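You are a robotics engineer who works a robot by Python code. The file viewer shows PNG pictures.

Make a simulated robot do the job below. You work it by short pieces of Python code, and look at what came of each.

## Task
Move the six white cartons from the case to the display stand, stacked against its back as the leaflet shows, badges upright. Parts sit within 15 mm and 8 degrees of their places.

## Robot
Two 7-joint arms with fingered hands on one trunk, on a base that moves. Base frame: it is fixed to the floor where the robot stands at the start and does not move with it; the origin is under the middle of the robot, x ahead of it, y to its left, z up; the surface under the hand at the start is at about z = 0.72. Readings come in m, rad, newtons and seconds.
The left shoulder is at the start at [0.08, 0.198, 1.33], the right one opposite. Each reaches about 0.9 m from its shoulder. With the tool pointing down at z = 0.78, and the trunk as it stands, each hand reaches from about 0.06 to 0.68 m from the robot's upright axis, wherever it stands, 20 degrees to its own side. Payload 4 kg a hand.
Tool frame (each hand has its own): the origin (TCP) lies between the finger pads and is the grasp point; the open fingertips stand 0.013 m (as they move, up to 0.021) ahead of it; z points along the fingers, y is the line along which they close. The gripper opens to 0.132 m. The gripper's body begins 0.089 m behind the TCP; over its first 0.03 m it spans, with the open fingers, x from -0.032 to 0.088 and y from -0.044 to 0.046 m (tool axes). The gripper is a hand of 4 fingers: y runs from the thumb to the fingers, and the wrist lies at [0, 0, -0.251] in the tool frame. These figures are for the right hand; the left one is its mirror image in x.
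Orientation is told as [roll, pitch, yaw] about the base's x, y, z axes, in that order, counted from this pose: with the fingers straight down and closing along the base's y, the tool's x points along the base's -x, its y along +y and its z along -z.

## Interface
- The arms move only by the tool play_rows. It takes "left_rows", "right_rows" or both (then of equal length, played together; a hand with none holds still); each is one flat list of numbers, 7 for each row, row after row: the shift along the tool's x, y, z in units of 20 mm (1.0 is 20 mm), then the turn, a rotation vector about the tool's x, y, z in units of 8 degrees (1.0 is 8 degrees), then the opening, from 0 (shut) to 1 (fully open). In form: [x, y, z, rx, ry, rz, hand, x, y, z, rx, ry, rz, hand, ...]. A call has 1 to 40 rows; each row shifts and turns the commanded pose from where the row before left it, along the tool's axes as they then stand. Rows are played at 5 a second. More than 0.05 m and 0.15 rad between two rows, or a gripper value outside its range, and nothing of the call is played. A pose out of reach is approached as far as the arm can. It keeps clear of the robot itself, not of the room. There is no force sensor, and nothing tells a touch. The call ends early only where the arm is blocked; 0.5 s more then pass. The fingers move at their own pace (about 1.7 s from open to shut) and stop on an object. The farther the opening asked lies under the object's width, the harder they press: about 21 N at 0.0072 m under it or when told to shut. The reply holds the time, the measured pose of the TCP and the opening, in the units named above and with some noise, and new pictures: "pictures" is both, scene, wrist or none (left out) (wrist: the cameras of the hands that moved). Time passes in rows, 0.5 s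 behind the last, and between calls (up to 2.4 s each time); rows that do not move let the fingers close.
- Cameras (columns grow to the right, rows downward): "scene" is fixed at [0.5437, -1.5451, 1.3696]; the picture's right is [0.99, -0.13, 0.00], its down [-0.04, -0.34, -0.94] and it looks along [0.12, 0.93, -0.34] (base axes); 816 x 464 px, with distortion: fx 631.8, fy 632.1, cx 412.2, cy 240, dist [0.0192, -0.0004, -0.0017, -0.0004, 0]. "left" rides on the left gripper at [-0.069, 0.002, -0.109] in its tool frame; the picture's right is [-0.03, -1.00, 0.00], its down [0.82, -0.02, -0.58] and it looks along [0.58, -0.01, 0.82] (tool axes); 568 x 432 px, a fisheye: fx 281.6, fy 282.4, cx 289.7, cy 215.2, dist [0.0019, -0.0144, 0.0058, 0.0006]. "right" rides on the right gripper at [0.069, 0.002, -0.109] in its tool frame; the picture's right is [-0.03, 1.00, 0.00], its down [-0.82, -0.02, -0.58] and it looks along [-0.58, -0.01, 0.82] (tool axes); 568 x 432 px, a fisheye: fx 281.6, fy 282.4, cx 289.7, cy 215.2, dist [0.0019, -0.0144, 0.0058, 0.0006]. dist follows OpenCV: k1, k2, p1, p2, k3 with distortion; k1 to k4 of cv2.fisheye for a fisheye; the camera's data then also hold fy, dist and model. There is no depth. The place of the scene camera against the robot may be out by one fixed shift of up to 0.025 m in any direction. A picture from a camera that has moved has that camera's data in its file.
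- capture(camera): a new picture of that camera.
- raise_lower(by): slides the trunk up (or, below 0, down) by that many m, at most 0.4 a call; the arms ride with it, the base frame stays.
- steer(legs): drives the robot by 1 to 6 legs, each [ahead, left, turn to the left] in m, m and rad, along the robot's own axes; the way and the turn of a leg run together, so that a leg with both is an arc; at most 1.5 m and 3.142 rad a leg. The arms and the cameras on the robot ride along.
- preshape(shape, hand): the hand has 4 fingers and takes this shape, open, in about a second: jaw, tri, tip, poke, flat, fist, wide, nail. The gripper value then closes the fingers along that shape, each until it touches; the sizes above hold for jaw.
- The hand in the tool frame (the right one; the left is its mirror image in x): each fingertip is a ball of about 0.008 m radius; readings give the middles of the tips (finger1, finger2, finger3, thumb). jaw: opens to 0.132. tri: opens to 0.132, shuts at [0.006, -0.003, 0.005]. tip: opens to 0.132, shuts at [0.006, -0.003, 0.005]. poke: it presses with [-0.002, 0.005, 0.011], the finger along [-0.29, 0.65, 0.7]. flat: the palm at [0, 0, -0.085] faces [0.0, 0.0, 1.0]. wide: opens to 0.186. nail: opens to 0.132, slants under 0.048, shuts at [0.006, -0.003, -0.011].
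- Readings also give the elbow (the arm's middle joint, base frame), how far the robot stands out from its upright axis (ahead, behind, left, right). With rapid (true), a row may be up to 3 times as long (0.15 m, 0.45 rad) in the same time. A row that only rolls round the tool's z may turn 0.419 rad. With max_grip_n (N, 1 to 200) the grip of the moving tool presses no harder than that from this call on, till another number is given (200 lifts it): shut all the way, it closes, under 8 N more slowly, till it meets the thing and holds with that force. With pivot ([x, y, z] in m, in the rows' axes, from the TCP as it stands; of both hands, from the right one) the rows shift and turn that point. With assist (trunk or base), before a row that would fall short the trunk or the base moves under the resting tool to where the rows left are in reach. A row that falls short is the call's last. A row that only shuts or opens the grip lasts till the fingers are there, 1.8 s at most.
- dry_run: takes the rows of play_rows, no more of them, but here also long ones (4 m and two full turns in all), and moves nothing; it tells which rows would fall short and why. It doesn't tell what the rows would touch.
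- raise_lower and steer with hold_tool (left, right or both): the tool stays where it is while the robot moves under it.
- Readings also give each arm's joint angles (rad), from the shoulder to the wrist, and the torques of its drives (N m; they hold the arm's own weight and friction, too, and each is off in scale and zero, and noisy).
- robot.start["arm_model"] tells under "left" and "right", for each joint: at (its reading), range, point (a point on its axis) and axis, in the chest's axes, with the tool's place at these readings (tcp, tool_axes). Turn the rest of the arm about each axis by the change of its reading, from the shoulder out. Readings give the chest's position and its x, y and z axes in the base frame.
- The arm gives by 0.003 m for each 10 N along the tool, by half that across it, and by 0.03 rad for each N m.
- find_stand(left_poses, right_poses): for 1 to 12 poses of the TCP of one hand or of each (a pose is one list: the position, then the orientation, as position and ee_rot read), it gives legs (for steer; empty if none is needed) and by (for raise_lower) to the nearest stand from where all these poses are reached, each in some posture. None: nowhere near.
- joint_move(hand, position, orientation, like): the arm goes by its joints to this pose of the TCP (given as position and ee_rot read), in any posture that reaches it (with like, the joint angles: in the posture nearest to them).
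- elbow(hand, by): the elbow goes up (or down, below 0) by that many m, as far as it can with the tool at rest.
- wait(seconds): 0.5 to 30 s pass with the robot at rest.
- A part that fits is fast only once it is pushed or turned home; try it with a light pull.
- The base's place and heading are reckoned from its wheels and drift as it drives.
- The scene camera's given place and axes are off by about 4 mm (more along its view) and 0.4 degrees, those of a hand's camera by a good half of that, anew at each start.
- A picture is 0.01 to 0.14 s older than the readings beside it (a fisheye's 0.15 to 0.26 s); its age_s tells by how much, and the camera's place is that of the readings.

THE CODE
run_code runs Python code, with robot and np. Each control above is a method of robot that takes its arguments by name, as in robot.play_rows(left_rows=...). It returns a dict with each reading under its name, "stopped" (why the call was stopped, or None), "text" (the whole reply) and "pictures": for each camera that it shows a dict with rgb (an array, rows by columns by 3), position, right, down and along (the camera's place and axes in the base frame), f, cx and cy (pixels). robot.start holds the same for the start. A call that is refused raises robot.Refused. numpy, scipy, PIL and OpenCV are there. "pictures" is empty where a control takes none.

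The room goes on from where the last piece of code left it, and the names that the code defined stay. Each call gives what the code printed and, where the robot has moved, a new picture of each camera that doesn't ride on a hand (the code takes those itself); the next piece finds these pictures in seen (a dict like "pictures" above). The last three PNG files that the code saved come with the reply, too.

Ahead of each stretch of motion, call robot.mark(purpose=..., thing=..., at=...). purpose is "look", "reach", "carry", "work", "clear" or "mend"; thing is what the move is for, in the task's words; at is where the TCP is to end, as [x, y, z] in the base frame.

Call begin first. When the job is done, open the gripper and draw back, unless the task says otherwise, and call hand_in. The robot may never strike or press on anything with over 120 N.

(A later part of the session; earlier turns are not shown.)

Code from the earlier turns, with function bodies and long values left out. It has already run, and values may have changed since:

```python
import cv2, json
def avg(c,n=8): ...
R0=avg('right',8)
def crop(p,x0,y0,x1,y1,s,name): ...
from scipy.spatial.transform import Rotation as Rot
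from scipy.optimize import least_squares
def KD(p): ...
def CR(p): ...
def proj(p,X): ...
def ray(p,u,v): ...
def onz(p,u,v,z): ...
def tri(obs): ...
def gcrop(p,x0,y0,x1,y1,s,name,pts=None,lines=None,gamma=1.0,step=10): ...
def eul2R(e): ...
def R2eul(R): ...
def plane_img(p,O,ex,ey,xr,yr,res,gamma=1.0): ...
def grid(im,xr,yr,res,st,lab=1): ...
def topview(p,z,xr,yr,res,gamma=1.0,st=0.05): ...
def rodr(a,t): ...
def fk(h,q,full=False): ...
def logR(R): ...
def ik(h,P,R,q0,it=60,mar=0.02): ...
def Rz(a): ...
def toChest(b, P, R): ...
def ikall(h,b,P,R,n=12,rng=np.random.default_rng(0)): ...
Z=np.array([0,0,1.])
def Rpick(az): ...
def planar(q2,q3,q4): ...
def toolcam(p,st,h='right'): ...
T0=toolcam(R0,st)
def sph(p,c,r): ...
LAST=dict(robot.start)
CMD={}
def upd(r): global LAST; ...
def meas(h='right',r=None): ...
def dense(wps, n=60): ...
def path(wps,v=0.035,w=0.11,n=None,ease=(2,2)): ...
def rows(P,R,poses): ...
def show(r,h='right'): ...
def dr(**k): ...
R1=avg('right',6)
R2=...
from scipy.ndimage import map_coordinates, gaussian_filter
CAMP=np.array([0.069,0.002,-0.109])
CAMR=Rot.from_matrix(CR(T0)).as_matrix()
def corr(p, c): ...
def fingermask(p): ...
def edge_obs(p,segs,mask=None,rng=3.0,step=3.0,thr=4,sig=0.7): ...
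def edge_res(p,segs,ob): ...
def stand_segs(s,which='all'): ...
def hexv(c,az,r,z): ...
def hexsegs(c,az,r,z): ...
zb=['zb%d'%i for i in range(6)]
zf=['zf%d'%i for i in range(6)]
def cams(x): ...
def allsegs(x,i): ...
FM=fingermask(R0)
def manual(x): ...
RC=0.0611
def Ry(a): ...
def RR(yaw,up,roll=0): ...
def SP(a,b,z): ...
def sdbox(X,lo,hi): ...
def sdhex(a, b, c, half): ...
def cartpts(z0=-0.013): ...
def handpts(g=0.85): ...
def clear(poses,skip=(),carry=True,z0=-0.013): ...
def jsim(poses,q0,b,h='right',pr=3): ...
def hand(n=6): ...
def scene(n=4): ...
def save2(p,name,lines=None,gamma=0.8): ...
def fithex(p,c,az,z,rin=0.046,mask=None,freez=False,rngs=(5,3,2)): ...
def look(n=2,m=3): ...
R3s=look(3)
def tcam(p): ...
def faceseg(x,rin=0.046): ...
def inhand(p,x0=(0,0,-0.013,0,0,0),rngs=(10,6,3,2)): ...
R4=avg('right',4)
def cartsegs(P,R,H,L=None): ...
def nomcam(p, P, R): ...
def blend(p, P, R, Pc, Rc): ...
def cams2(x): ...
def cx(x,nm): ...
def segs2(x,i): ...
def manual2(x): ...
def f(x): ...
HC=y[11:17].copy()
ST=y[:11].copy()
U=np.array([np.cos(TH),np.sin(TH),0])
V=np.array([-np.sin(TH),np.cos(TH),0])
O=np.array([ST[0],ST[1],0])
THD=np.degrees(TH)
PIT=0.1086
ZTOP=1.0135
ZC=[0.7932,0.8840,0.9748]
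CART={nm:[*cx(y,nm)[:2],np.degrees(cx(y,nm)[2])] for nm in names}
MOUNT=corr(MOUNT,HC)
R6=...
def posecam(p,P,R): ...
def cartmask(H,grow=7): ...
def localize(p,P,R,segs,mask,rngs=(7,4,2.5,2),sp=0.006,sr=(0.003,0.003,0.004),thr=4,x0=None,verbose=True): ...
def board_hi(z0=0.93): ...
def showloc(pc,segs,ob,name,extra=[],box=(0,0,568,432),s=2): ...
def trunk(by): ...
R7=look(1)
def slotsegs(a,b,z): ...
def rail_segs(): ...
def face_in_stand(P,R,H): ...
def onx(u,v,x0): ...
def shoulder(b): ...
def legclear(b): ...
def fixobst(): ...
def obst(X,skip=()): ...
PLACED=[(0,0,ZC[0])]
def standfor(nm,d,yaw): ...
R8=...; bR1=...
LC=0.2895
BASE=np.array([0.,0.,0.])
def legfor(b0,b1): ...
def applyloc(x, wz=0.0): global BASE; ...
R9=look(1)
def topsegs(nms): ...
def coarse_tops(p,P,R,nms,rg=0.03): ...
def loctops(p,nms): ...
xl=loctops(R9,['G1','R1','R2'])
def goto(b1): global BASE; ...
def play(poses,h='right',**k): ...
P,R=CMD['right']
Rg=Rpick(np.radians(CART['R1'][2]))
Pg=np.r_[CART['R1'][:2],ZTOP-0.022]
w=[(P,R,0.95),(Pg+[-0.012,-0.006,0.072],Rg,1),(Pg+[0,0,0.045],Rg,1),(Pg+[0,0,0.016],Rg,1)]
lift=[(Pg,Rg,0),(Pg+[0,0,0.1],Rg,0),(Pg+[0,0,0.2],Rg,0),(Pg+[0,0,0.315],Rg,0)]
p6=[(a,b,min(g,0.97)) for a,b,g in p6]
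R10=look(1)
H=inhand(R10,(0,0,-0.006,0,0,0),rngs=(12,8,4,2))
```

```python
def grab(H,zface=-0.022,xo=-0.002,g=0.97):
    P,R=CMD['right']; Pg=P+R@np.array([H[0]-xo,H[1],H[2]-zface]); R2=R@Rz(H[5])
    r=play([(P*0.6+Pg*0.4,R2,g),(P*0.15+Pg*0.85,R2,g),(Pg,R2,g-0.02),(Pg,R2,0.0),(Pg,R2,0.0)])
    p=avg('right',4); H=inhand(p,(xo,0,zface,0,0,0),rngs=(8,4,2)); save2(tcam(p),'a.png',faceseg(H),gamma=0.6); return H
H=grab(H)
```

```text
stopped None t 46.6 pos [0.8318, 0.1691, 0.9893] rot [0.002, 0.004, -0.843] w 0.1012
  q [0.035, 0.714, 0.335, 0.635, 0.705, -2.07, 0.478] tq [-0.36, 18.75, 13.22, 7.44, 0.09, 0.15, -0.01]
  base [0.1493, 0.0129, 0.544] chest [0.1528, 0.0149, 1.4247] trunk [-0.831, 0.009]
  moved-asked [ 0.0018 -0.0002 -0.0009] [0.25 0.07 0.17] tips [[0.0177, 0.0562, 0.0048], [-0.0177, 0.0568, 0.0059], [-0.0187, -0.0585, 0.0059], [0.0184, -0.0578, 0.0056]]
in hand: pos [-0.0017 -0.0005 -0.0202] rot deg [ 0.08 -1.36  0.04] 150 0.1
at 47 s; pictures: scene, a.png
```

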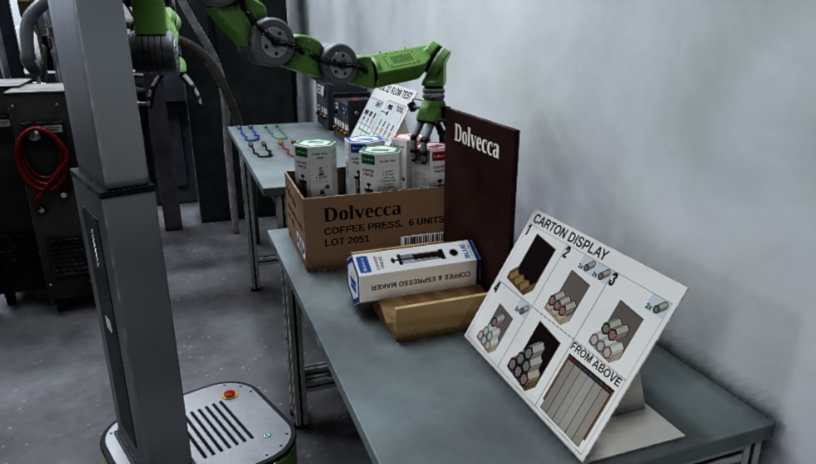

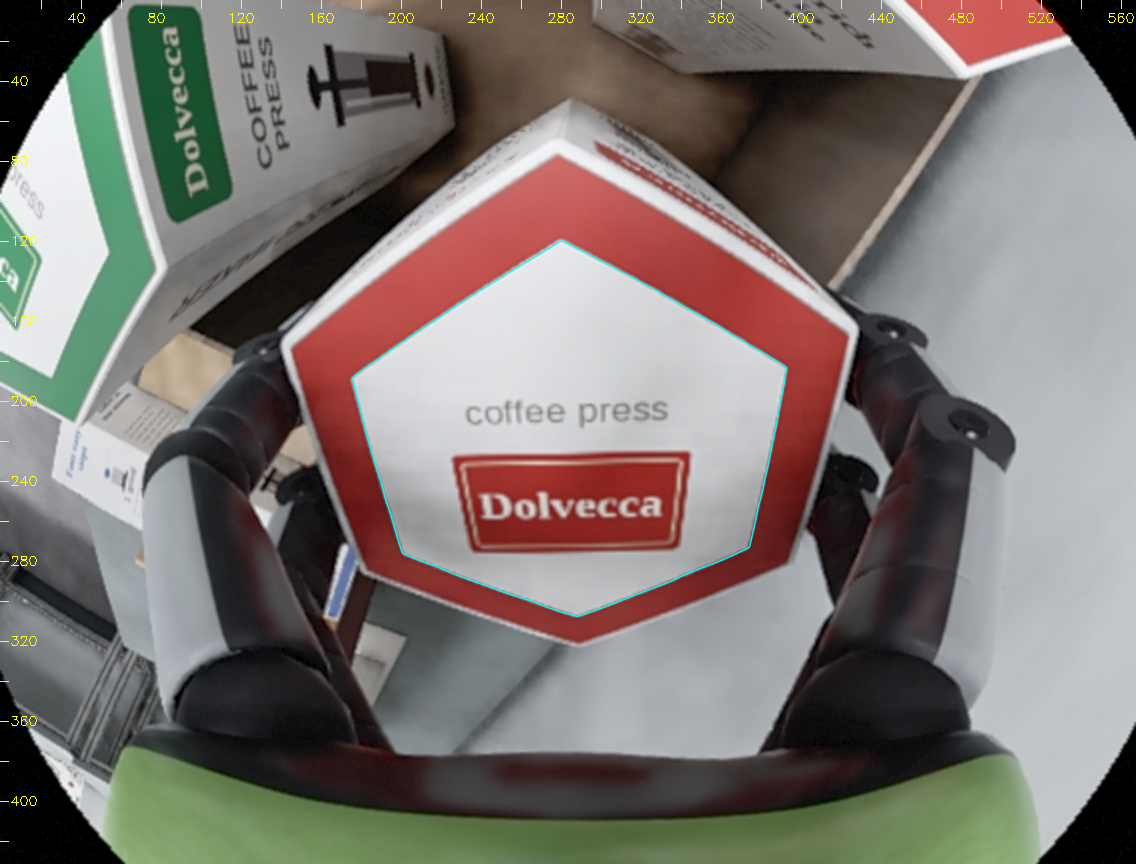

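```python
def inhand(p,x0=(0,0,-0.02,0,0,0),rngs=(10,6,3,2),rout=None,verbose=True):
    q=tcam(p); x=np.r_[np.array(x0,float)[:6],0,rout or ROUT]
    for rg in rngs:
        ob=edge_obs(q,faceseg(x[:6]),FM,rng=rg,thr=10,step=2)
        x[:6]=least_squares(lambda y:edge_res(q,faceseg(y),ob),x[:6],loss='soft_l1',f_scale=0.5,x_scale=0.001).x
    # second stage: both borders of the coloured ring, with a common edge bias
    sg=lambda x:faceseg(x[:6],0.046)+faceseg(x[:6],x[7])
    for rg in (2.0,1.5):
        ob=edge_obs(q,sg(x),None,rng=rg,thr=8,step=2); sgn=np.where(ob[:,0]<6,1,-1)
        x=least_squares(lambda y:np.r_[edge_res(q,sg(y),ob)+sgn*y[6],(y[7]-ROUT)*(1 if rout else 1e5)],x,loss='soft_l1',f_scale=0.3,x_scale=0.001).x
    if verbose: print('in hand: pos',x[:3].round(4),'rot deg',np.degrees(x[3:6]).round(2),'bias',x[6].round(2),x[7].round(4),len(ob),np.median(abs(edge_res(q,sg(x),ob)+sgn*x[6])).round(2))
    return x[:6]
ROUT=0.0586
pnow=avg('right',4)
inhand(R10,(-0.0019,0,-0.0049,0,0,0),(3,2),rout=0.0586); inhand(pnow,H,(3,2),rout=0.0586); inhand(R4,(0,0,-0.0099,0,0,0),(3,2),rout=0.0586); inhand(R3s,(-0.0009,-0.0053,-0.005,0,0,0),(3,2),rout=0.0586)
def UV(u,v,z): return u*U+v*V+z*Z
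def stand_sh(u,v,hd=None):
    hd=BASE[2] if hd is None else hd; return np.r_[UV(u,v,0)[:2]-shoulder((0,0,hd)),hd]
def mapto(poses,b1,dz=0):  # poses as seen from base b1, moved to the present base
    Q=Rz(BASE[2]-b1[2]); return [(Q@(P-np.r_[b1[:2],0])+np.r_[BASE[:2],dz],Q@R,g) for P,R,g in poses]
P,R=CMD['right']
pl_=path([(P,R,0),(P+[0,0,0.315],R,0)],v=0.04,ease=(3,2))
bP=stand_sh(0.06,-0.27); dB=np.r_[bP[:2]-BASE[:2],0]; PA=pl_[-1][0]+dB
print(bP,PA,clear(pl_+[(pl_[-1][0]+dB*t,R,0) for t in np.linspace(0,1,12)],('R1',),z0=-0.021))
bR=-PIT+0.0005; vv=O@V+bR; uo=O@U
wc=[(PA,R,0),(UV(0.625,-0.29,1.245),RR(42,14,-62),0),(UV(0.545,-0.40,1.13),RR(32,44,-30),0),(UV(0.495,vv+0.012,1.02),RR(19,78,-6),0),(SP(-0.322,bR,0.98),RR(THD,95),0)]
pc_=path(wc,v=0.032,w=0.10,ease=(3,3)); print(len(pc_),clear(pc_,('R1',),z0=-0.021))
qs=jsim(pl_,LAST['right_joint angles'],(*BASE,1.424),pr=4); qs=jsim(pc_,qs[-1],(*bP,1.424),pr=2)
fin=[(SP(-0.322,bR,0.84),RR(THD,94),0),(SP(-0.32,bR,0.793),RR(THD,92),0),(SP(-0.365,bR,0.795),RR(THD,90),0),(SP(-0.30,bR,0.795),RR(THD,90),0)]
jsim(fin,qs[-1],(*bP,1.334),pr=1)
print(dr(right_rows=rows(P,R,pl_[1::2]+[pl_[-1]]+mapto(pc_,bP)+mapto(fin,bP,0.09))))
```

```text
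in hand: pos [-0.0025  0.0001 -0.0039] rot deg [-0.04 -0.19  0.14] bias -0.77 0.0603 287 0.08
in hand: pos [-0.0025 -0.0005 -0.0189] rot deg [-0.1  -1.26  0.02] bias -1.18 0.0608 289 0.12
in hand: pos [-0.001   0.0004 -0.008 ] rot deg [-0.07 -1.1  -0.14] bias -1.4 0.0612 251 0.09
in hand: pos [-0.0017 -0.005  -0.0037] rot deg [-0.03 -0.07 -0.06] bias -0.94 0.0606 260 0.04
[-0.0504 -0.1197  0.5325] [0.6311 0.0345 1.3054] {'c:case': (0.012, 0), 'c:G1': (0.0234, 22), 'c:table': (0.0078, 0), 'h:G1': (0.0197, 0)}
30 {'c:G1': (0.0199, 1), 'c:board': (0.0353, 20), 'c:p0': (0.0374, 17), 'c:leaflet': (0.029, 29)}
0 [0.83  0.165 0.998] [ 0.03  0.76  0.31  0.61  0.7  -2.07  0.48] dq0.04 
4 [0.83  0.165 1.12 ] [ 0.03  0.76  0.61  0.54  0.95 -2.46  0.74] dq0.11 
8 [0.83  0.165 1.268] [ 0.03  1.04  0.8   0.18  1.18 -2.73  0.96] dq0.10 
10 [0.83  0.165 1.305] [ 0.03  1.17  0.77  0.09  1.21 -2.76  0.99] dq0.04 
0 [0.633 0.028 1.304] [ 0.04  1.14  0.8   0.1   1.21 -2.76  0.99] dq0.03 
2 [ 0.646 -0.009  1.295] [ 0.11  1.01  0.94  0.12  1.21 -2.75  1.  ] dq0.08 
4 [ 0.662 -0.068  1.278] [ 0.23  0.82  1.09  0.21  1.21 -2.71  1.01] dq0.10 
6 [ 0.672 -0.126  1.255] [ 0.36  0.61  1.2   0.35  1.2  -2.63  1.  ] dq0.11 
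8 [ 0.671 -0.17   1.23 ] [ 0.47  0.4   1.28  0.51  1.2  -2.52  1.01] dq0.11 
10 [ 0.661 -0.201  1.206] [ 0.57  0.17  1.35  0.68  1.19 -2.39  1.02] dq0.11 
12 [ 0.647 -0.228  1.181] [ 0.66 -0.05  1.37  0.87  1.17 -2.24  1.02] dq0.11 
14 [ 0.632 -0.251  1.155] [ 0.75 -0.25  1.35  1.05  1.15 -2.06  0.99] dq0.10 
16 [ 0.618 -0.273  1.127] [ 0.85 -0.41  1.27  1.22  1.15 -1.84  0.9 ] dq0.11 
18 [ 0.607 -0.291  1.1  ] [ 0.95 -0.51  1.17  1.31  1.2  -1.63  0.79] dq0.11 
20 [ 0.597 -0.307  1.074] [ 1.03 -0.58  1.06  1.35  1.29 -1.43  0.66] dq0.10 
22 [ 0.588 -0.32   1.048] [ 1.1  -0.6   0.93  1.35  1.43 -1.26  0.5 ] dq0.09 
24 [ 0.582 -0.332  1.021] [ 1.14 -0.57  0.79  1.3   1.64 -1.11  0.29] dq0.12 
26 [ 0.579 -0.341  0.996] [ 1.16 -0.47  0.6   1.21  1.98 -1.05 -0.01] dq0.18 
28 [ 0.578 -0.345  0.982] [ 1.15 -0.38  0.47  1.13  2.24 -1.08 -0.22] dq0.10 
29 [ 0.578 -0.346  0.98 ] [ 1.14 -0.36  0.45  1.11  2.28 -1.09 -0.25] dq0.05 
0 [ 0.578 -0.346  0.84 ] [ 1.14 -0.22  0.32  0.94  2.38 -1.16 -0.39] dq0.17 
1 [ 0.58  -0.345  0.793] [ 1.14 -0.05  0.19  0.75  2.46 -1.23 -0.51] dq0.19 
2 [ 0.536 -0.355  0.795] [ 1.28 -0.22  0.28  0.87  2.32 -1.29 -0.37] dq0.16 
3 [ 0.599 -0.341  0.795] [ 1.09 -0.05  0.22  0.76  2.43 -1.13 -0.52] dq0.19 
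ok
at 47 s; pictures: scene
```

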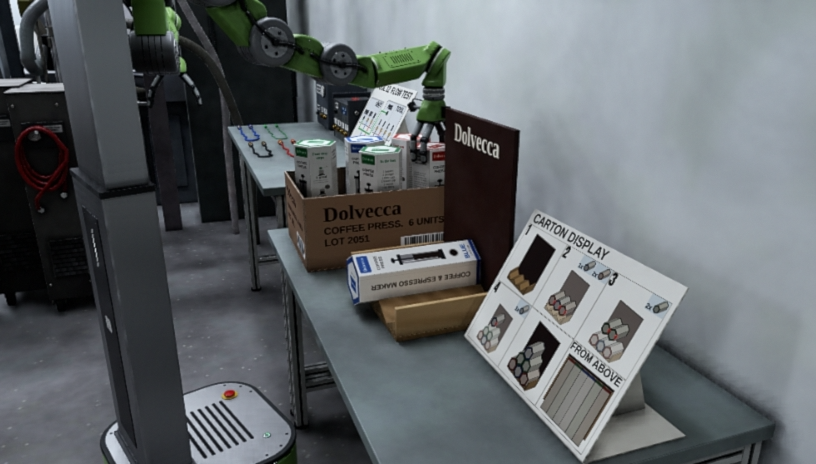

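```python
def inhand(p,x0=(0,0,-0.02,0,0,0),rngs=(10,6,3,2),verbose=True):
    q=tcam(p); x=np.array(x0,float)
    for rg in rngs:
        ob=edge_obs(q,faceseg(x),FM,rng=rg,thr=10,step=2)
        x=least_squares(lambda y:edge_res(q,faceseg(y),ob),x,loss='soft_l1',f_scale=0.5,x_scale=0.001).x
    if verbose: print('in hand: pos',x[:3].round(4),'rot deg',np.degrees(x[3:]).round(2),len(ob),np.median(abs(edge_res(q,faceseg(x),ob))).round(2))
    return x
def bad(r): return bool(r['stopped']) or any('short' in k for k in r)
robot.mark(purpose='carry',thing='red carton to the right groove of the stand',at=list(SP(-0.32,bR,ZC[0])))
r=play(pl_); H=inhand(avg('right',2),H,(5,3,2))
assert not bad(r) and abs(H[2]+0.02)<0.004
CART.pop('R1')
goto(bP)
P,R=CMD['right']; wc[0]=(P,R,0); wc[1]=(wc[1][0]+[0,0,0.008],)+wc[1][1:]
pc_=path(wc,v=0.032,w=0.10,ease=(3,3)); d=dr(right_rows=rows(P,R,pc_)); cl=clear(pc_,z0=-0.021); print(len(pc_),cl,d)
assert d=='ok' and min(v[0] for v in cl.values())>0.015
r=play(pc_); assert not bad(r)
R11a=avg('right',3); H=inhand(R11a,H+[0.002,0,0,0,-0.1,0],(14,8,4,2))
save2(posecam(R11a,*CMD['right']),'a.png',list(stand_segs(ST).values())+slotsegs(0,0,ZC[0])[:6]+cartsegs(*CMD['right'],H)[:6])
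gcrop(scene(),240,140,530,350,4,'b.png',lines=cartsegs(*CMD['right'],H+[0,0,0,0,0.02,0]),gamma=0.8)
```

```text
stopped None t 49.4 pos [0.8293, 0.1666, 1.307] rot [0.002, 0.004, -0.843] w 0.1
  q [0.035, 1.121, 0.867, 0.054, 1.229, -2.782, 1.002] tq [-0.63, 22.25, 14.15, 8.49, 0.07, 0.18, -0.02]
  base [0.1493, 0.0129, 0.544] chest [0.155, 0.0155, 1.4233] trunk [-0.831, 0.009]
  moved-asked [-0.0025 -0.0025  0.0027] [0.25 0.07 0.  ] tips [[0.0177, 0.0562, 0.0048], [-0.0177, 0.0568, 0.0059], [-0.0187, -0.0585, 0.0059], [0.0184, -0.0578, 0.0056]]
in hand: pos [-0.0016 -0.0001 -0.02  ] rot deg [ 0.26 -1.35  0.08] 150 0.09
leg [-0.2373 -0.0112  0.    ]
stopped None t 51.8 pos [0.6245, 0.0289, 1.3083] rot [0.005, 0.004, -0.842] w 0.0998
  q [0.035, 1.115, 0.876, 0.052, 1.229, -2.782, 1.004] tq [-0.71, 22.51, 13.85, 8.19, 0.01, 0.24, 0.0]
  base [-0.0486, -0.1238, 0.54] chest [-0.0512, -0.1233, 1.4255] trunk [-0.834, 0.006]
asked [-0.0504 -0.1197  0.5325] reckoned [-0.0571 -0.1267  0.5335] cmd [0.6243 0.0282 1.3054]
30 {'c:G1': (0.0238, 1), 'c:board': (0.0353, 20), 'c:p0': (0.037, 17), 'c:leaflet': (0.029, 29)} ok
stopped None t 59.0 pos [0.5815, -0.3424, 0.9802] rot [-3.08, 1.488, 0.286] w 0.0996
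  q [1.131, -0.401, 0.531, 1.068, 2.285, -1.079, -0.255] tq [-0.56, 6.62, 11.36, 9.78, 2.09, -0.45, 0.08]
  base [-0.0484, -0.1237, 0.54] chest [-0.0493, -0.1232, 1.4218] trunk [-0.834, 0.006]
  moved-asked [ 0.0012  0.0029 -0.0027] [ 0.23  0.32 -0.13] tips [[0.0185, 0.0569, 0.0061], [-0.0177, 0.0568, 0.0059], [-0.0177, -0.0584, 0.0061], [0.0184, -0.0578, 0.0056]]
in hand: pos [ 0.0007 -0.0001 -0.0196] rot deg [ 0.49 -6.73 -0.14] 150 0.13
at 59 s; pictures: scene, a.png, b.png
```

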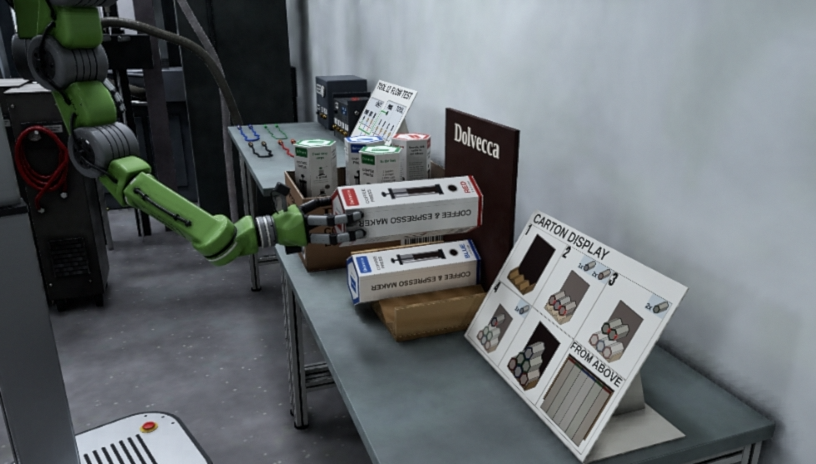

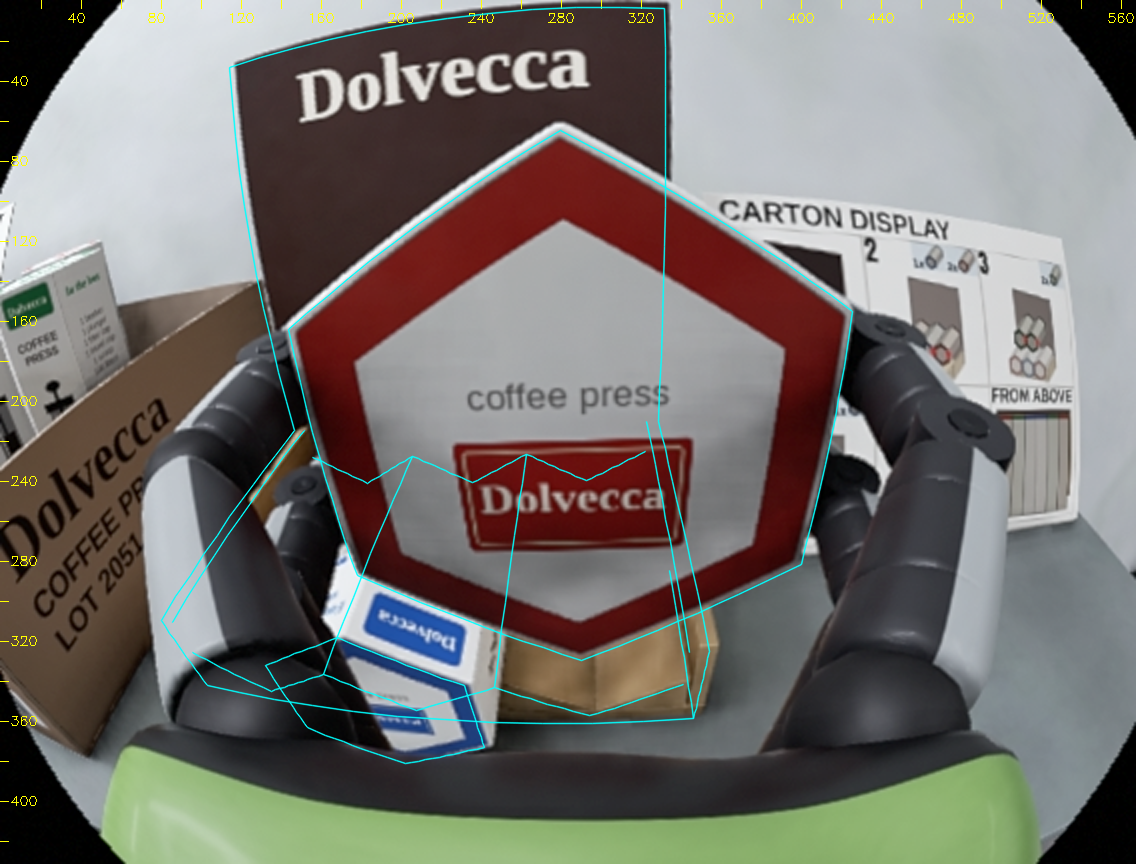

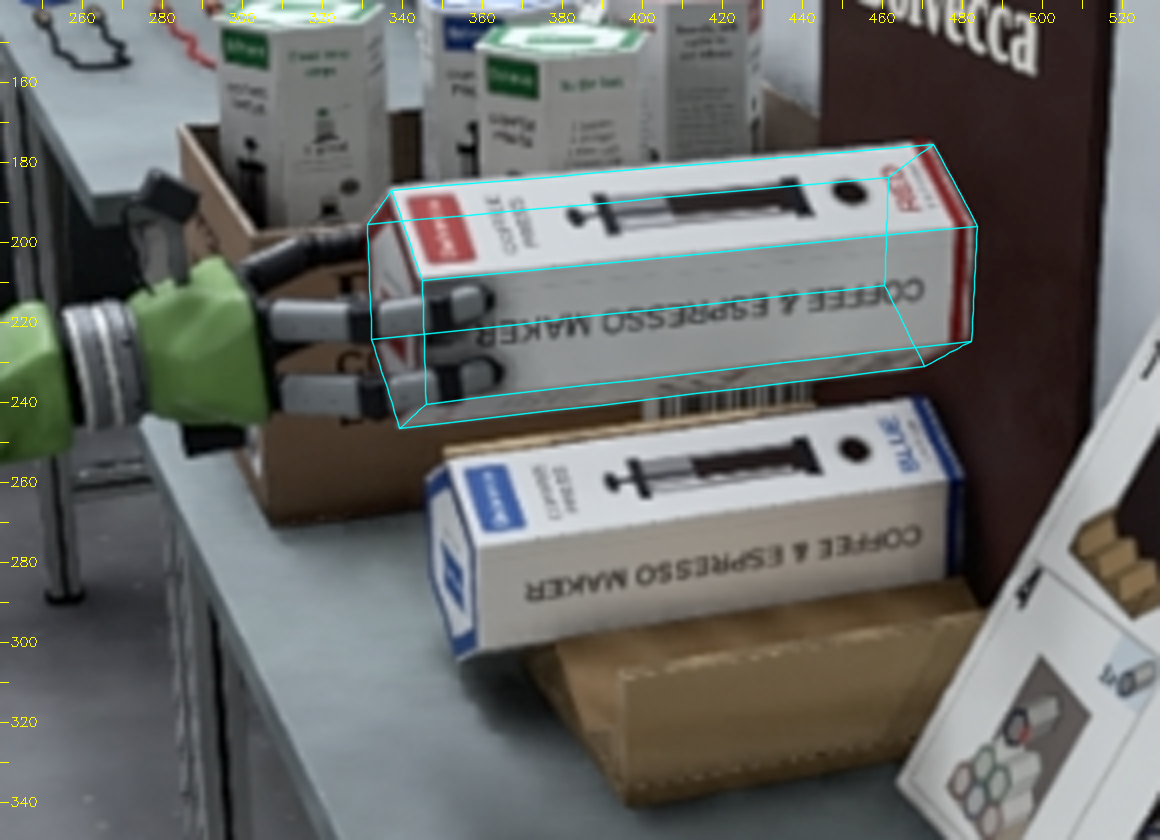

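```python
def placed_face(i,r=0.046):
    a,b,z=PLACED[i]; v=hexv((0,0),0,r,0)@RR(THD,90).T+SP(a-LC,b,z); return [(v[k],v[(k+1)%6]) for k in range(6)]
def placedmask(pc,grow=4):
    m=np.zeros_like(FM)
    for a,b,z in PLACED:
        pts=np.vstack([np.linspace(A,B,8) for A,B in slotsegs(a,b,z)]); cv2.fillConvexPoly(m,cv2.convexHull(proj(pc,pts).astype(np.int32)),1)
    return cv2.dilate(m,np.ones((2*grow+1,)*2,np.uint8))
S=stand_segs(ST)
sg=board_hi(0.90)+[S['top']]+placed_face(0)+[S['zf0'],S['zf1']]
xa,pc,ob=localize(R11a,*CMD['right'],sg,cartmask(H),sr=(0.003,0.004,0.008),rngs=(5,3,2)); showloc(pc,sg,ob,'b.png')
trunk(-0.09); R11=look(1); H=inhand(R11,H,(4,2))
sg=board_hi(0.86)+placed_face(0)+[S['zf0'],S['zf1'],S['rfR'],S['roR']]
xb,pc,ob=localize(R11,*CMD['right'],sg,cartmask(H),sr=(0.003,0.004,0.008),rngs=(4,3,2),x0=xa); showloc(pc,sg,ob,'a.png')
P,R=CMD['right']
face_in_stand(P+xb[:3],Rot.from_rotvec(xb[3:]).as_matrix()@R,H+[0,0,0,0,0.02,0])
```

```text
loc: d(u,v,z) mm [ 0.3  1.7 -2.9] rot deg [0.35 0.32 0.62] sd mm [0.3 0.4 0.9] n 129 res 0.19
stopped None t 60.6 pos [0.5812, -0.3404, 0.8888] rot [-3.09, 1.48, 0.278] w 0.0996
  q [1.129, -0.351, 0.436, 1.103, 2.304, -1.086, -0.271] tq [-0.29, 7.93, 11.03, 9.55, 2.22, -0.58, -0.01]
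  base [-0.0484, -0.1237, 0.54] chest [-0.0503, -0.1233, 1.3378] trunk [-0.744, 0.096]
in hand: pos [ 0.0007 -0.0001 -0.0196] rot deg [ 0.5  -6.92 -0.11] 150 0.11
loc: d(u,v,z) mm [-3.1  4.3 -0. ] rot deg [0.13 0.16 0.23] sd mm [2.  2.2 6. ] n 65 res 0.12
face [-0.3447 -0.1039  0.8891] far end [-0.0552 -0.1002  0.8845] roll deg -0.02
at 61 s; pictures: scene, b.png, a.png
```

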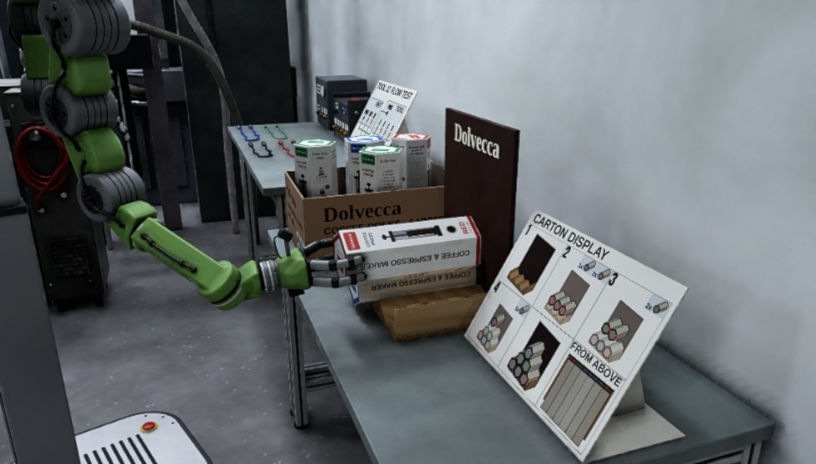

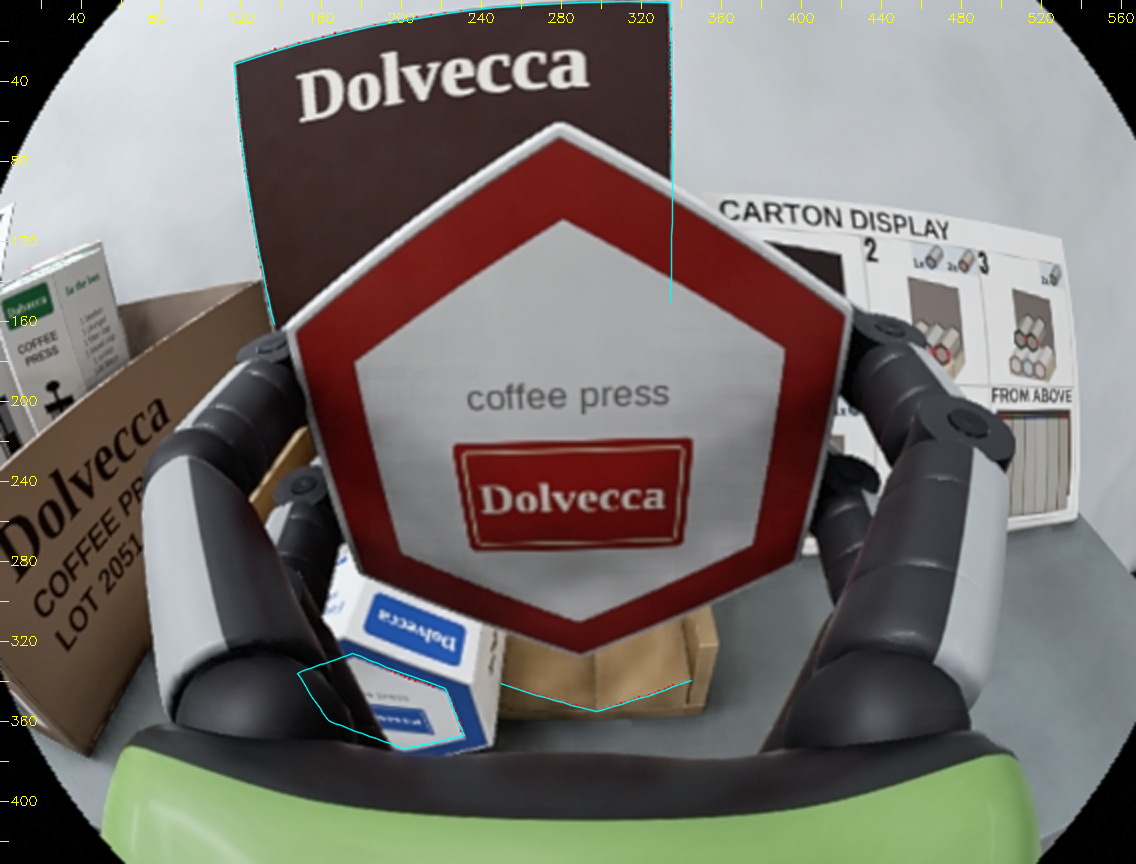

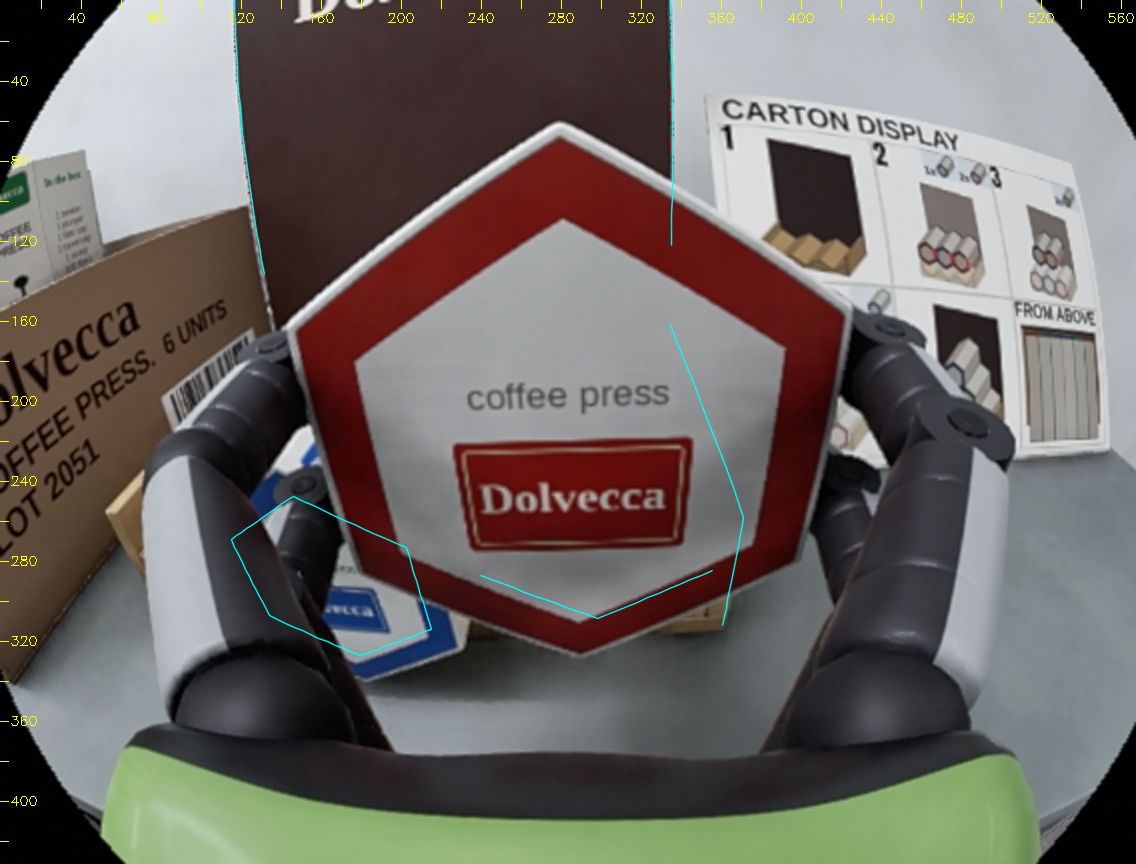

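```python
FMC=np.zeros_like(FM)
cv2.fillPoly(FMC,[np.array([[68,240],[71,222],[93,200],[115,172],[135,160],[150,165],[165,235],[175,275],[167,299],[177,325],[199,370],[55,372],[84,356],[70,320]]),
  np.array([[420,150],[447,153],[467,170],[484,195],[512,213],[508,240],[501,330],[489,362],[530,372],[376,372],[396,333],[411,306],[400,270],[410,230]])],1)
FMC[368:]=1; yy,xx=np.mgrid[:432,:568]; FMC[np.hypot(xx-289.7,yy-215.2)>290]=1
def cartmask(H,grow=5):
    m=FMC.copy()
    pts=np.vstack([np.linspace(a,b,8) for a,b in cartsegs(np.zeros(3),np.eye(3),H)])
    mm=np.zeros_like(m); cv2.fillConvexPoly(mm,cv2.convexHull(proj(MOUNT,pts).astype(np.int32)),1)
    return m|cv2.dilate(mm,np.ones((2*grow+1,)*2,np.uint8))
S=stand_segs(ST)
sg=board_hi(0.90)+[S['top']]+placed_face(0)+[S['zf0'],S['zf1'],S['rfR']]
xa,pc,ob=localize(R11a,P+0.09*Z,R,sg,cartmask(H),sr=(0.003,0.004,0.008),rngs=(3,2),x0=xa); showloc(pc,sg,ob,'b.png',box=(100,180,400,400),s=4)
face_in_stand(P+xa[:3],Rot.from_rotvec(xa[3:]).as_matrix()@R,H+[0,0,0,0,0.02,0])
sg=board_hi(0.86)+placed_face(0)+[S['rfL'],S['roL']]
xb,pc,ob=localize(R11,P,R,sg,cartmask(H),sr=(0.003,0.004,0.008),rngs=(4,3,2),x0=xb); showloc(pc,sg+placed_face(0,RC)+[S['rfR'],S['fb']],ob,'a.png',box=(40,180,400,400),s=4)
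face_in_stand(P+xb[:3],Rot.from_rotvec(xb[3:]).as_matrix()@R,H+[0,0,0,0,0.02,0])
```

```text
loc: d(u,v,z) mm [ 0.7  1.5 -3. ] rot deg [0.47 0.39 0.69] sd mm [0.3 0.3 0.6] n 150 res 0.22
face [-0.3408 -0.1068  0.8861] far end [-0.0514 -0.1008  0.8808] roll deg -0.39
loc: d(u,v,z) mm [ 0.3 -0.3  4. ] rot deg [ 0.2  -0.1   0.95] sd mm [1.1 1.4 1.1] n 89 res 0.1
face [-0.3412 -0.1087  0.893 ] far end [-0.0519 -0.1013  0.8898] roll deg -0.03
at 61 s; pictures: b.png, a.png
```

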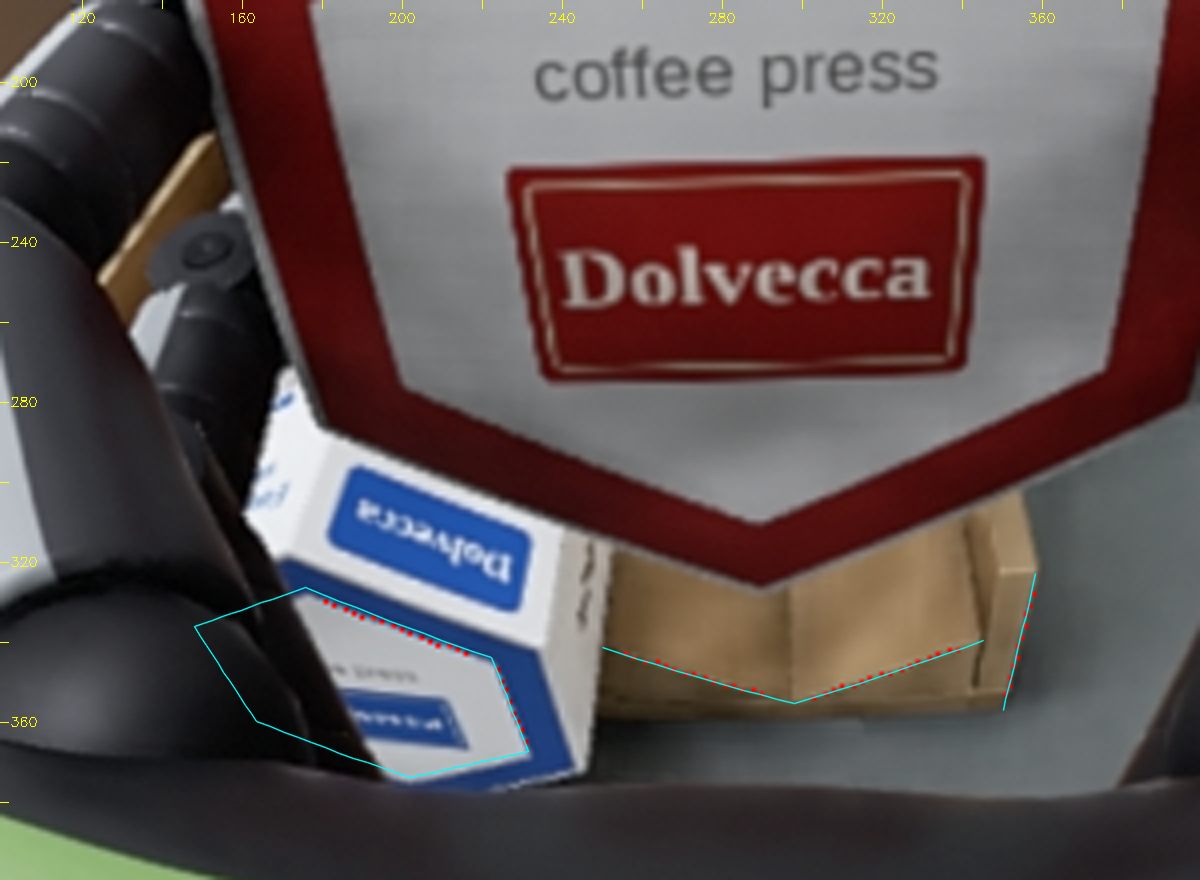

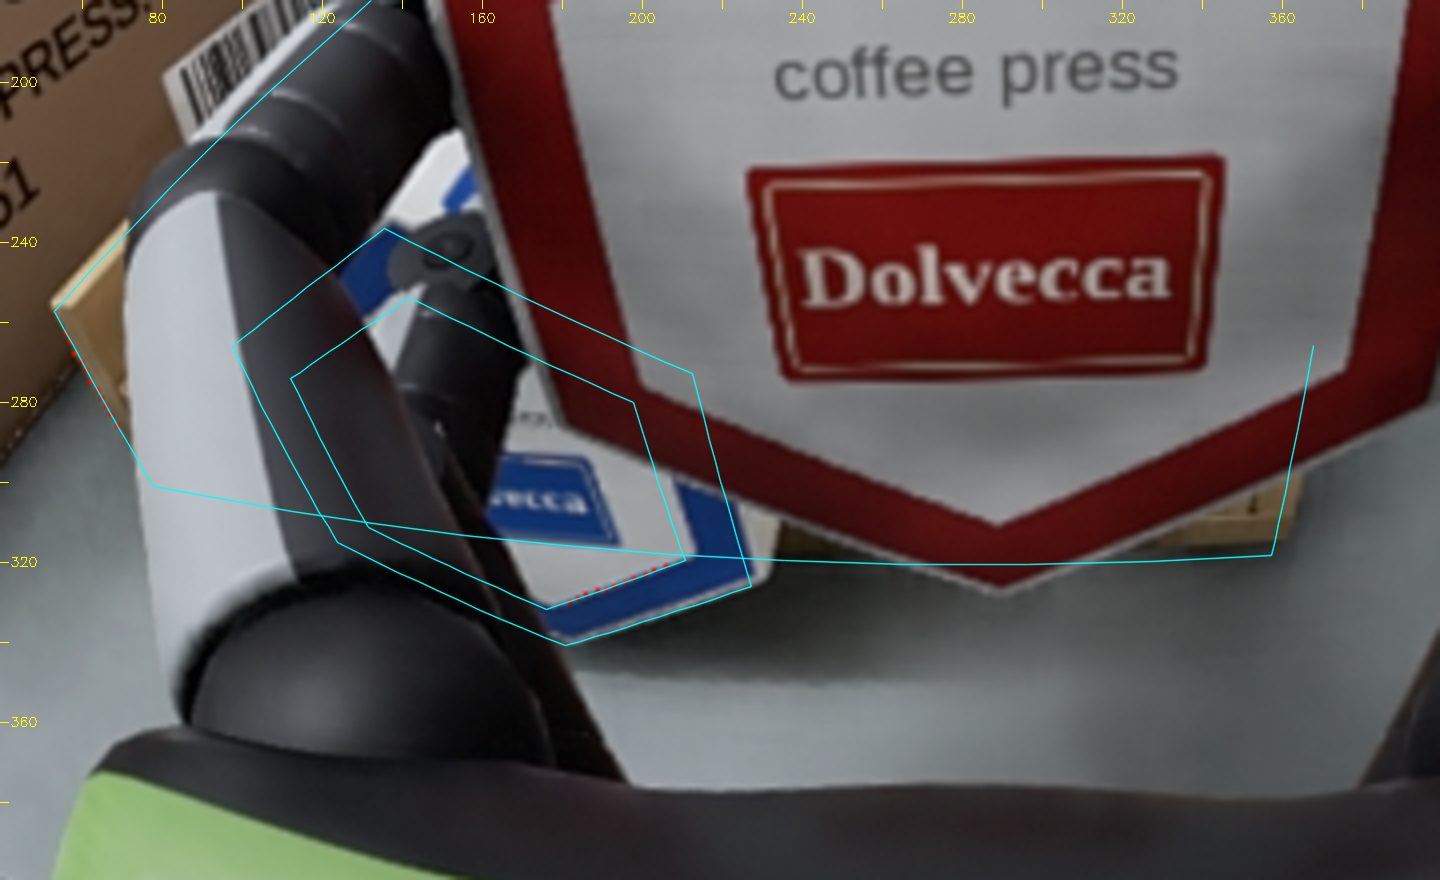

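```python
def st_segs(s,keys):
    S=stand_segs(s[:11]); u=np.array([np.cos(s[2]),np.sin(s[2]),0]); v=np.array([-u[1],u[0],0]); o=np.array([s[0],s[1],0]); wb=s[11]
    for nm,sg_ in(('L',1),('R',-1)):
        for k,(z0,z1) in {'b0':(s[6],0.9),'b1':(0.9,1.02),'b2':(1.02,s[10])}.items(): S[k+nm]=(o+v*sg_*wb+Z*z0,o+v*sg_*wb+Z*z1)
    S['top']=(o-v*wb+Z*s[10],o+v*wb+Z*s[10])
    A,B=S['fb']; S['fbR']=(A,A+(B-A)/3); S['fbM']=(A+(B-A)/3,A+(B-A)*2/3); S['fbL']=(A+(B-A)*2/3,B)
    Rm=np.stack([Z,-v,u],1); c=o+u*s[12]+v*s[13]+Z*s[14]
    for nm,r in(('fi',0.046),('fo',RC)):
        h=hexv((0,0),0,r,0)@Rm.T+c
        for k in range(6): S['%s%d'%(nm,k)]=(h[k],h[(k+1)%6])
    for k in range(6): S['ax%d'%k]=(h[k],h[k]-u*s[12])
    return [S[k] for k in keys]
bL=['b0L','b1L','b2L']; bRr=['b0R','b1R','b2R']; fi=['fi%d'%k for k in range(6)]
s1=np.r_[ST,0.1737,-0.2905,0,ZC[0]]
Pc6,Rc6=SP(-0.312,0,0.93),RR(THD,95)
H6=np.array([0.0029,0.0004,-0.0085,0.009,-0.2,0]); H7=np.array([0.0012,0.0003,-0.0087,0.004,-0.108,0])
def tcpof(p):
    Rm=CR(p).T@CAMR; return p['position']-Rm@CAMP,Rm
VW=[dict(p=R0,pose=tcpof(R0),k=zb+zf+['roL','riL','b0L','b0R','fbM','fbL'],m=FM,g=0),
    dict(p=R1,pose=tcpof(R1),k=zb+zf+['roL','riL','b0L','b1L','b0R','fbM','fbL'],m=FM,g=0),
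    dict(p=R2,pose=tcpof(R2),k=zb[:5]+['b0L','b1L','b0R','b1R'],m=FM,g=0),
    dict(p=R6,pose=(R6['tcp'],R6['R']),k=zf+['b1L','b2L','b1R','b2R','fbM','fbL','fbR'],m=cartmask(H6),g=0,x0=[-0.0045,0,0.001,0,0,0]),
    dict(p=R7,pose=(R7['tcp'],R7['R']),k=['roL','roR','rfL','rfR','b0L','b1L','b0R','b1R','fbM'],m=cartmask(H7),g=0,x0=[-0.003,-0.001,0,0,0,0]),
    dict(p=R8,pose=(R8['tcp'],R8['R']),k=['zb4','zb5','zf4','zf5','zf0','zf1','roR','ax1','ax4','fo0','b1R','b2R'],m=FM,g=0),
    dict(p=R11a,pose=(P+0.09*Z,R),k=['b1L','b2L','b2R','top','zf0','zf1','rfR','fbR']+fi,m=cartmask(H),g=1,x0=xa),
    dict(p=R11,pose=(P,R),k=['b0L','b1L','b2L','b1R','b2R','rfL','rfR','fbR','roL']+fi,m=cartmask(H,3),g=1,x0=xa)]
def mountcam(p,P,R,hc):
    m=dict(T0); m['position']=CAMP.copy(); m['right'],m['down'],m['along']=CAMR; m=corr(m,hc)
    q=dict(p); q['position']=P+R@m['position']; q['right'],q['down'],q['along']=CR(m)@R.T; return q
NV=len(VW); x=np.r_[s1,HC,np.concatenate([v.get('x0',np.zeros(6)) for v in VW])]
def vcam(x,i):
    d=x[21+6*i:27+6*i]; P_,R_=VW[i]['pose']; return mountcam(VW[i]['p'],P_+d[:3],Rot.from_rotvec(d[3:]).as_matrix()@R_,x[15:21])
x00=x.copy()
for rg in (3.5,2.5,2):
    OB=[edge_obs(vcam(x,i),st_segs(x[:15],VW[i]['k']),VW[i]['m'],rng=rg) for i in range(NV)]
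    def f(x):
        r=np.concatenate([edge_res(vcam(x,i),st_segs(x[:15],VW[i]['k']),OB[i]) for i in range(NV)]); r=np.sign(r)*np.sqrt(2*0.09*(np.sqrt(1+(r/0.3)**2)-1))
        D=x[21:].reshape(NV,6); pr=[(D[i]/np.array([.0015]*3+[.003]*3)) for i in range(6)]
        pr+=[D[6]/np.array([.01,.01,.002,.004,.004,.015]),(D[7]-D[6])/np.array([.001,.001,.0015,.002,.002,.002])]
        return np.r_[r/0.5,np.concatenate(pr),(x[15:21]-HC)/np.array([.0007,.0007,.001,.0015,.0015,.002]),(x[:15]-s1)/np.array([.002,.002,.003,.002,.001,.002,.002,.001,.002,.001,.003,.002,.004,.0005,.002]),(x[14]-(x[3]-x[9]+RC))/0.0005]
    sol=least_squares(f,x,x_scale=0.001); x=sol.x
print([(len(OB[i]),np.median(abs(edge_res(vcam(x,i),st_segs(x[:15],VW[i]['k']),OB[i]))).round(2)) for i in range(NV)])
print(x[:15],x[:15]-s1,x[15:21]); print(x[21:].reshape(NV,6)); XC=x.copy()
for i,n,bx in[(5,'a.png',(280,0,568,240)),(6,'b.png',(100,0,400,400)),(7,'c.png',(40,100,400,400))]:
    showloc(vcam(x,i),st_segs(x[:15],VW[i]['k']),OB[i],n,box=bx,s=3 if i==6 else 4)
```

```text
[(208, np.float64(0.09)), (221, np.float64(0.08)), (77, np.float64(0.26)), (202, np.float64(0.08)), (144, np.float64(0.07)), (146, np.float64(0.13)), (171, np.float64(0.1)), (116, np.float64(0.1))]
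[ 0.8706 -0.1679  0.2197  0.7629  0.1089  0.2505  0.7944  0.011   0.7211  0.0308  1.1392  0.1739 -0.2925 -0.0004  0.7932] [ 0.0024  0.0018 -0.001  -0.0003  0.0001  0.0008 -0.      0.0002 -0.0008 -0.0003  0.0017  0.0002 -0.002  -0.0004 -0.    ] [ 0.0003 -0.0011  0.0032 -0.0015  0.0017  0.0011]
[[ 0.0008  0.0012 -0.0001  0.0002 -0.0003  0.0003]
 [-0.0003  0.0014 -0.0003  0.0014  0.0001 -0.0009]
 [ 0.0027 -0.0057 -0.0019  0.0035 -0.0018  0.0047]
 [-0.0022  0.0013  0.0016 -0.0003 -0.0014  0.0006]
 [-0.0014  0.0004  0.0011 -0.0006  0.0004  0.0005]
 [-0.0009  0.0004  0.0008  0.0014 -0.0028 -0.0013]
 [ 0.0002  0.0043 -0.0019  0.0043  0.0014  0.0066]
 [ 0.0004  0.0047  0.      0.006  -0.0016  0.0081]]
at 61 s; pictures: a.png, b.png, c.png
```

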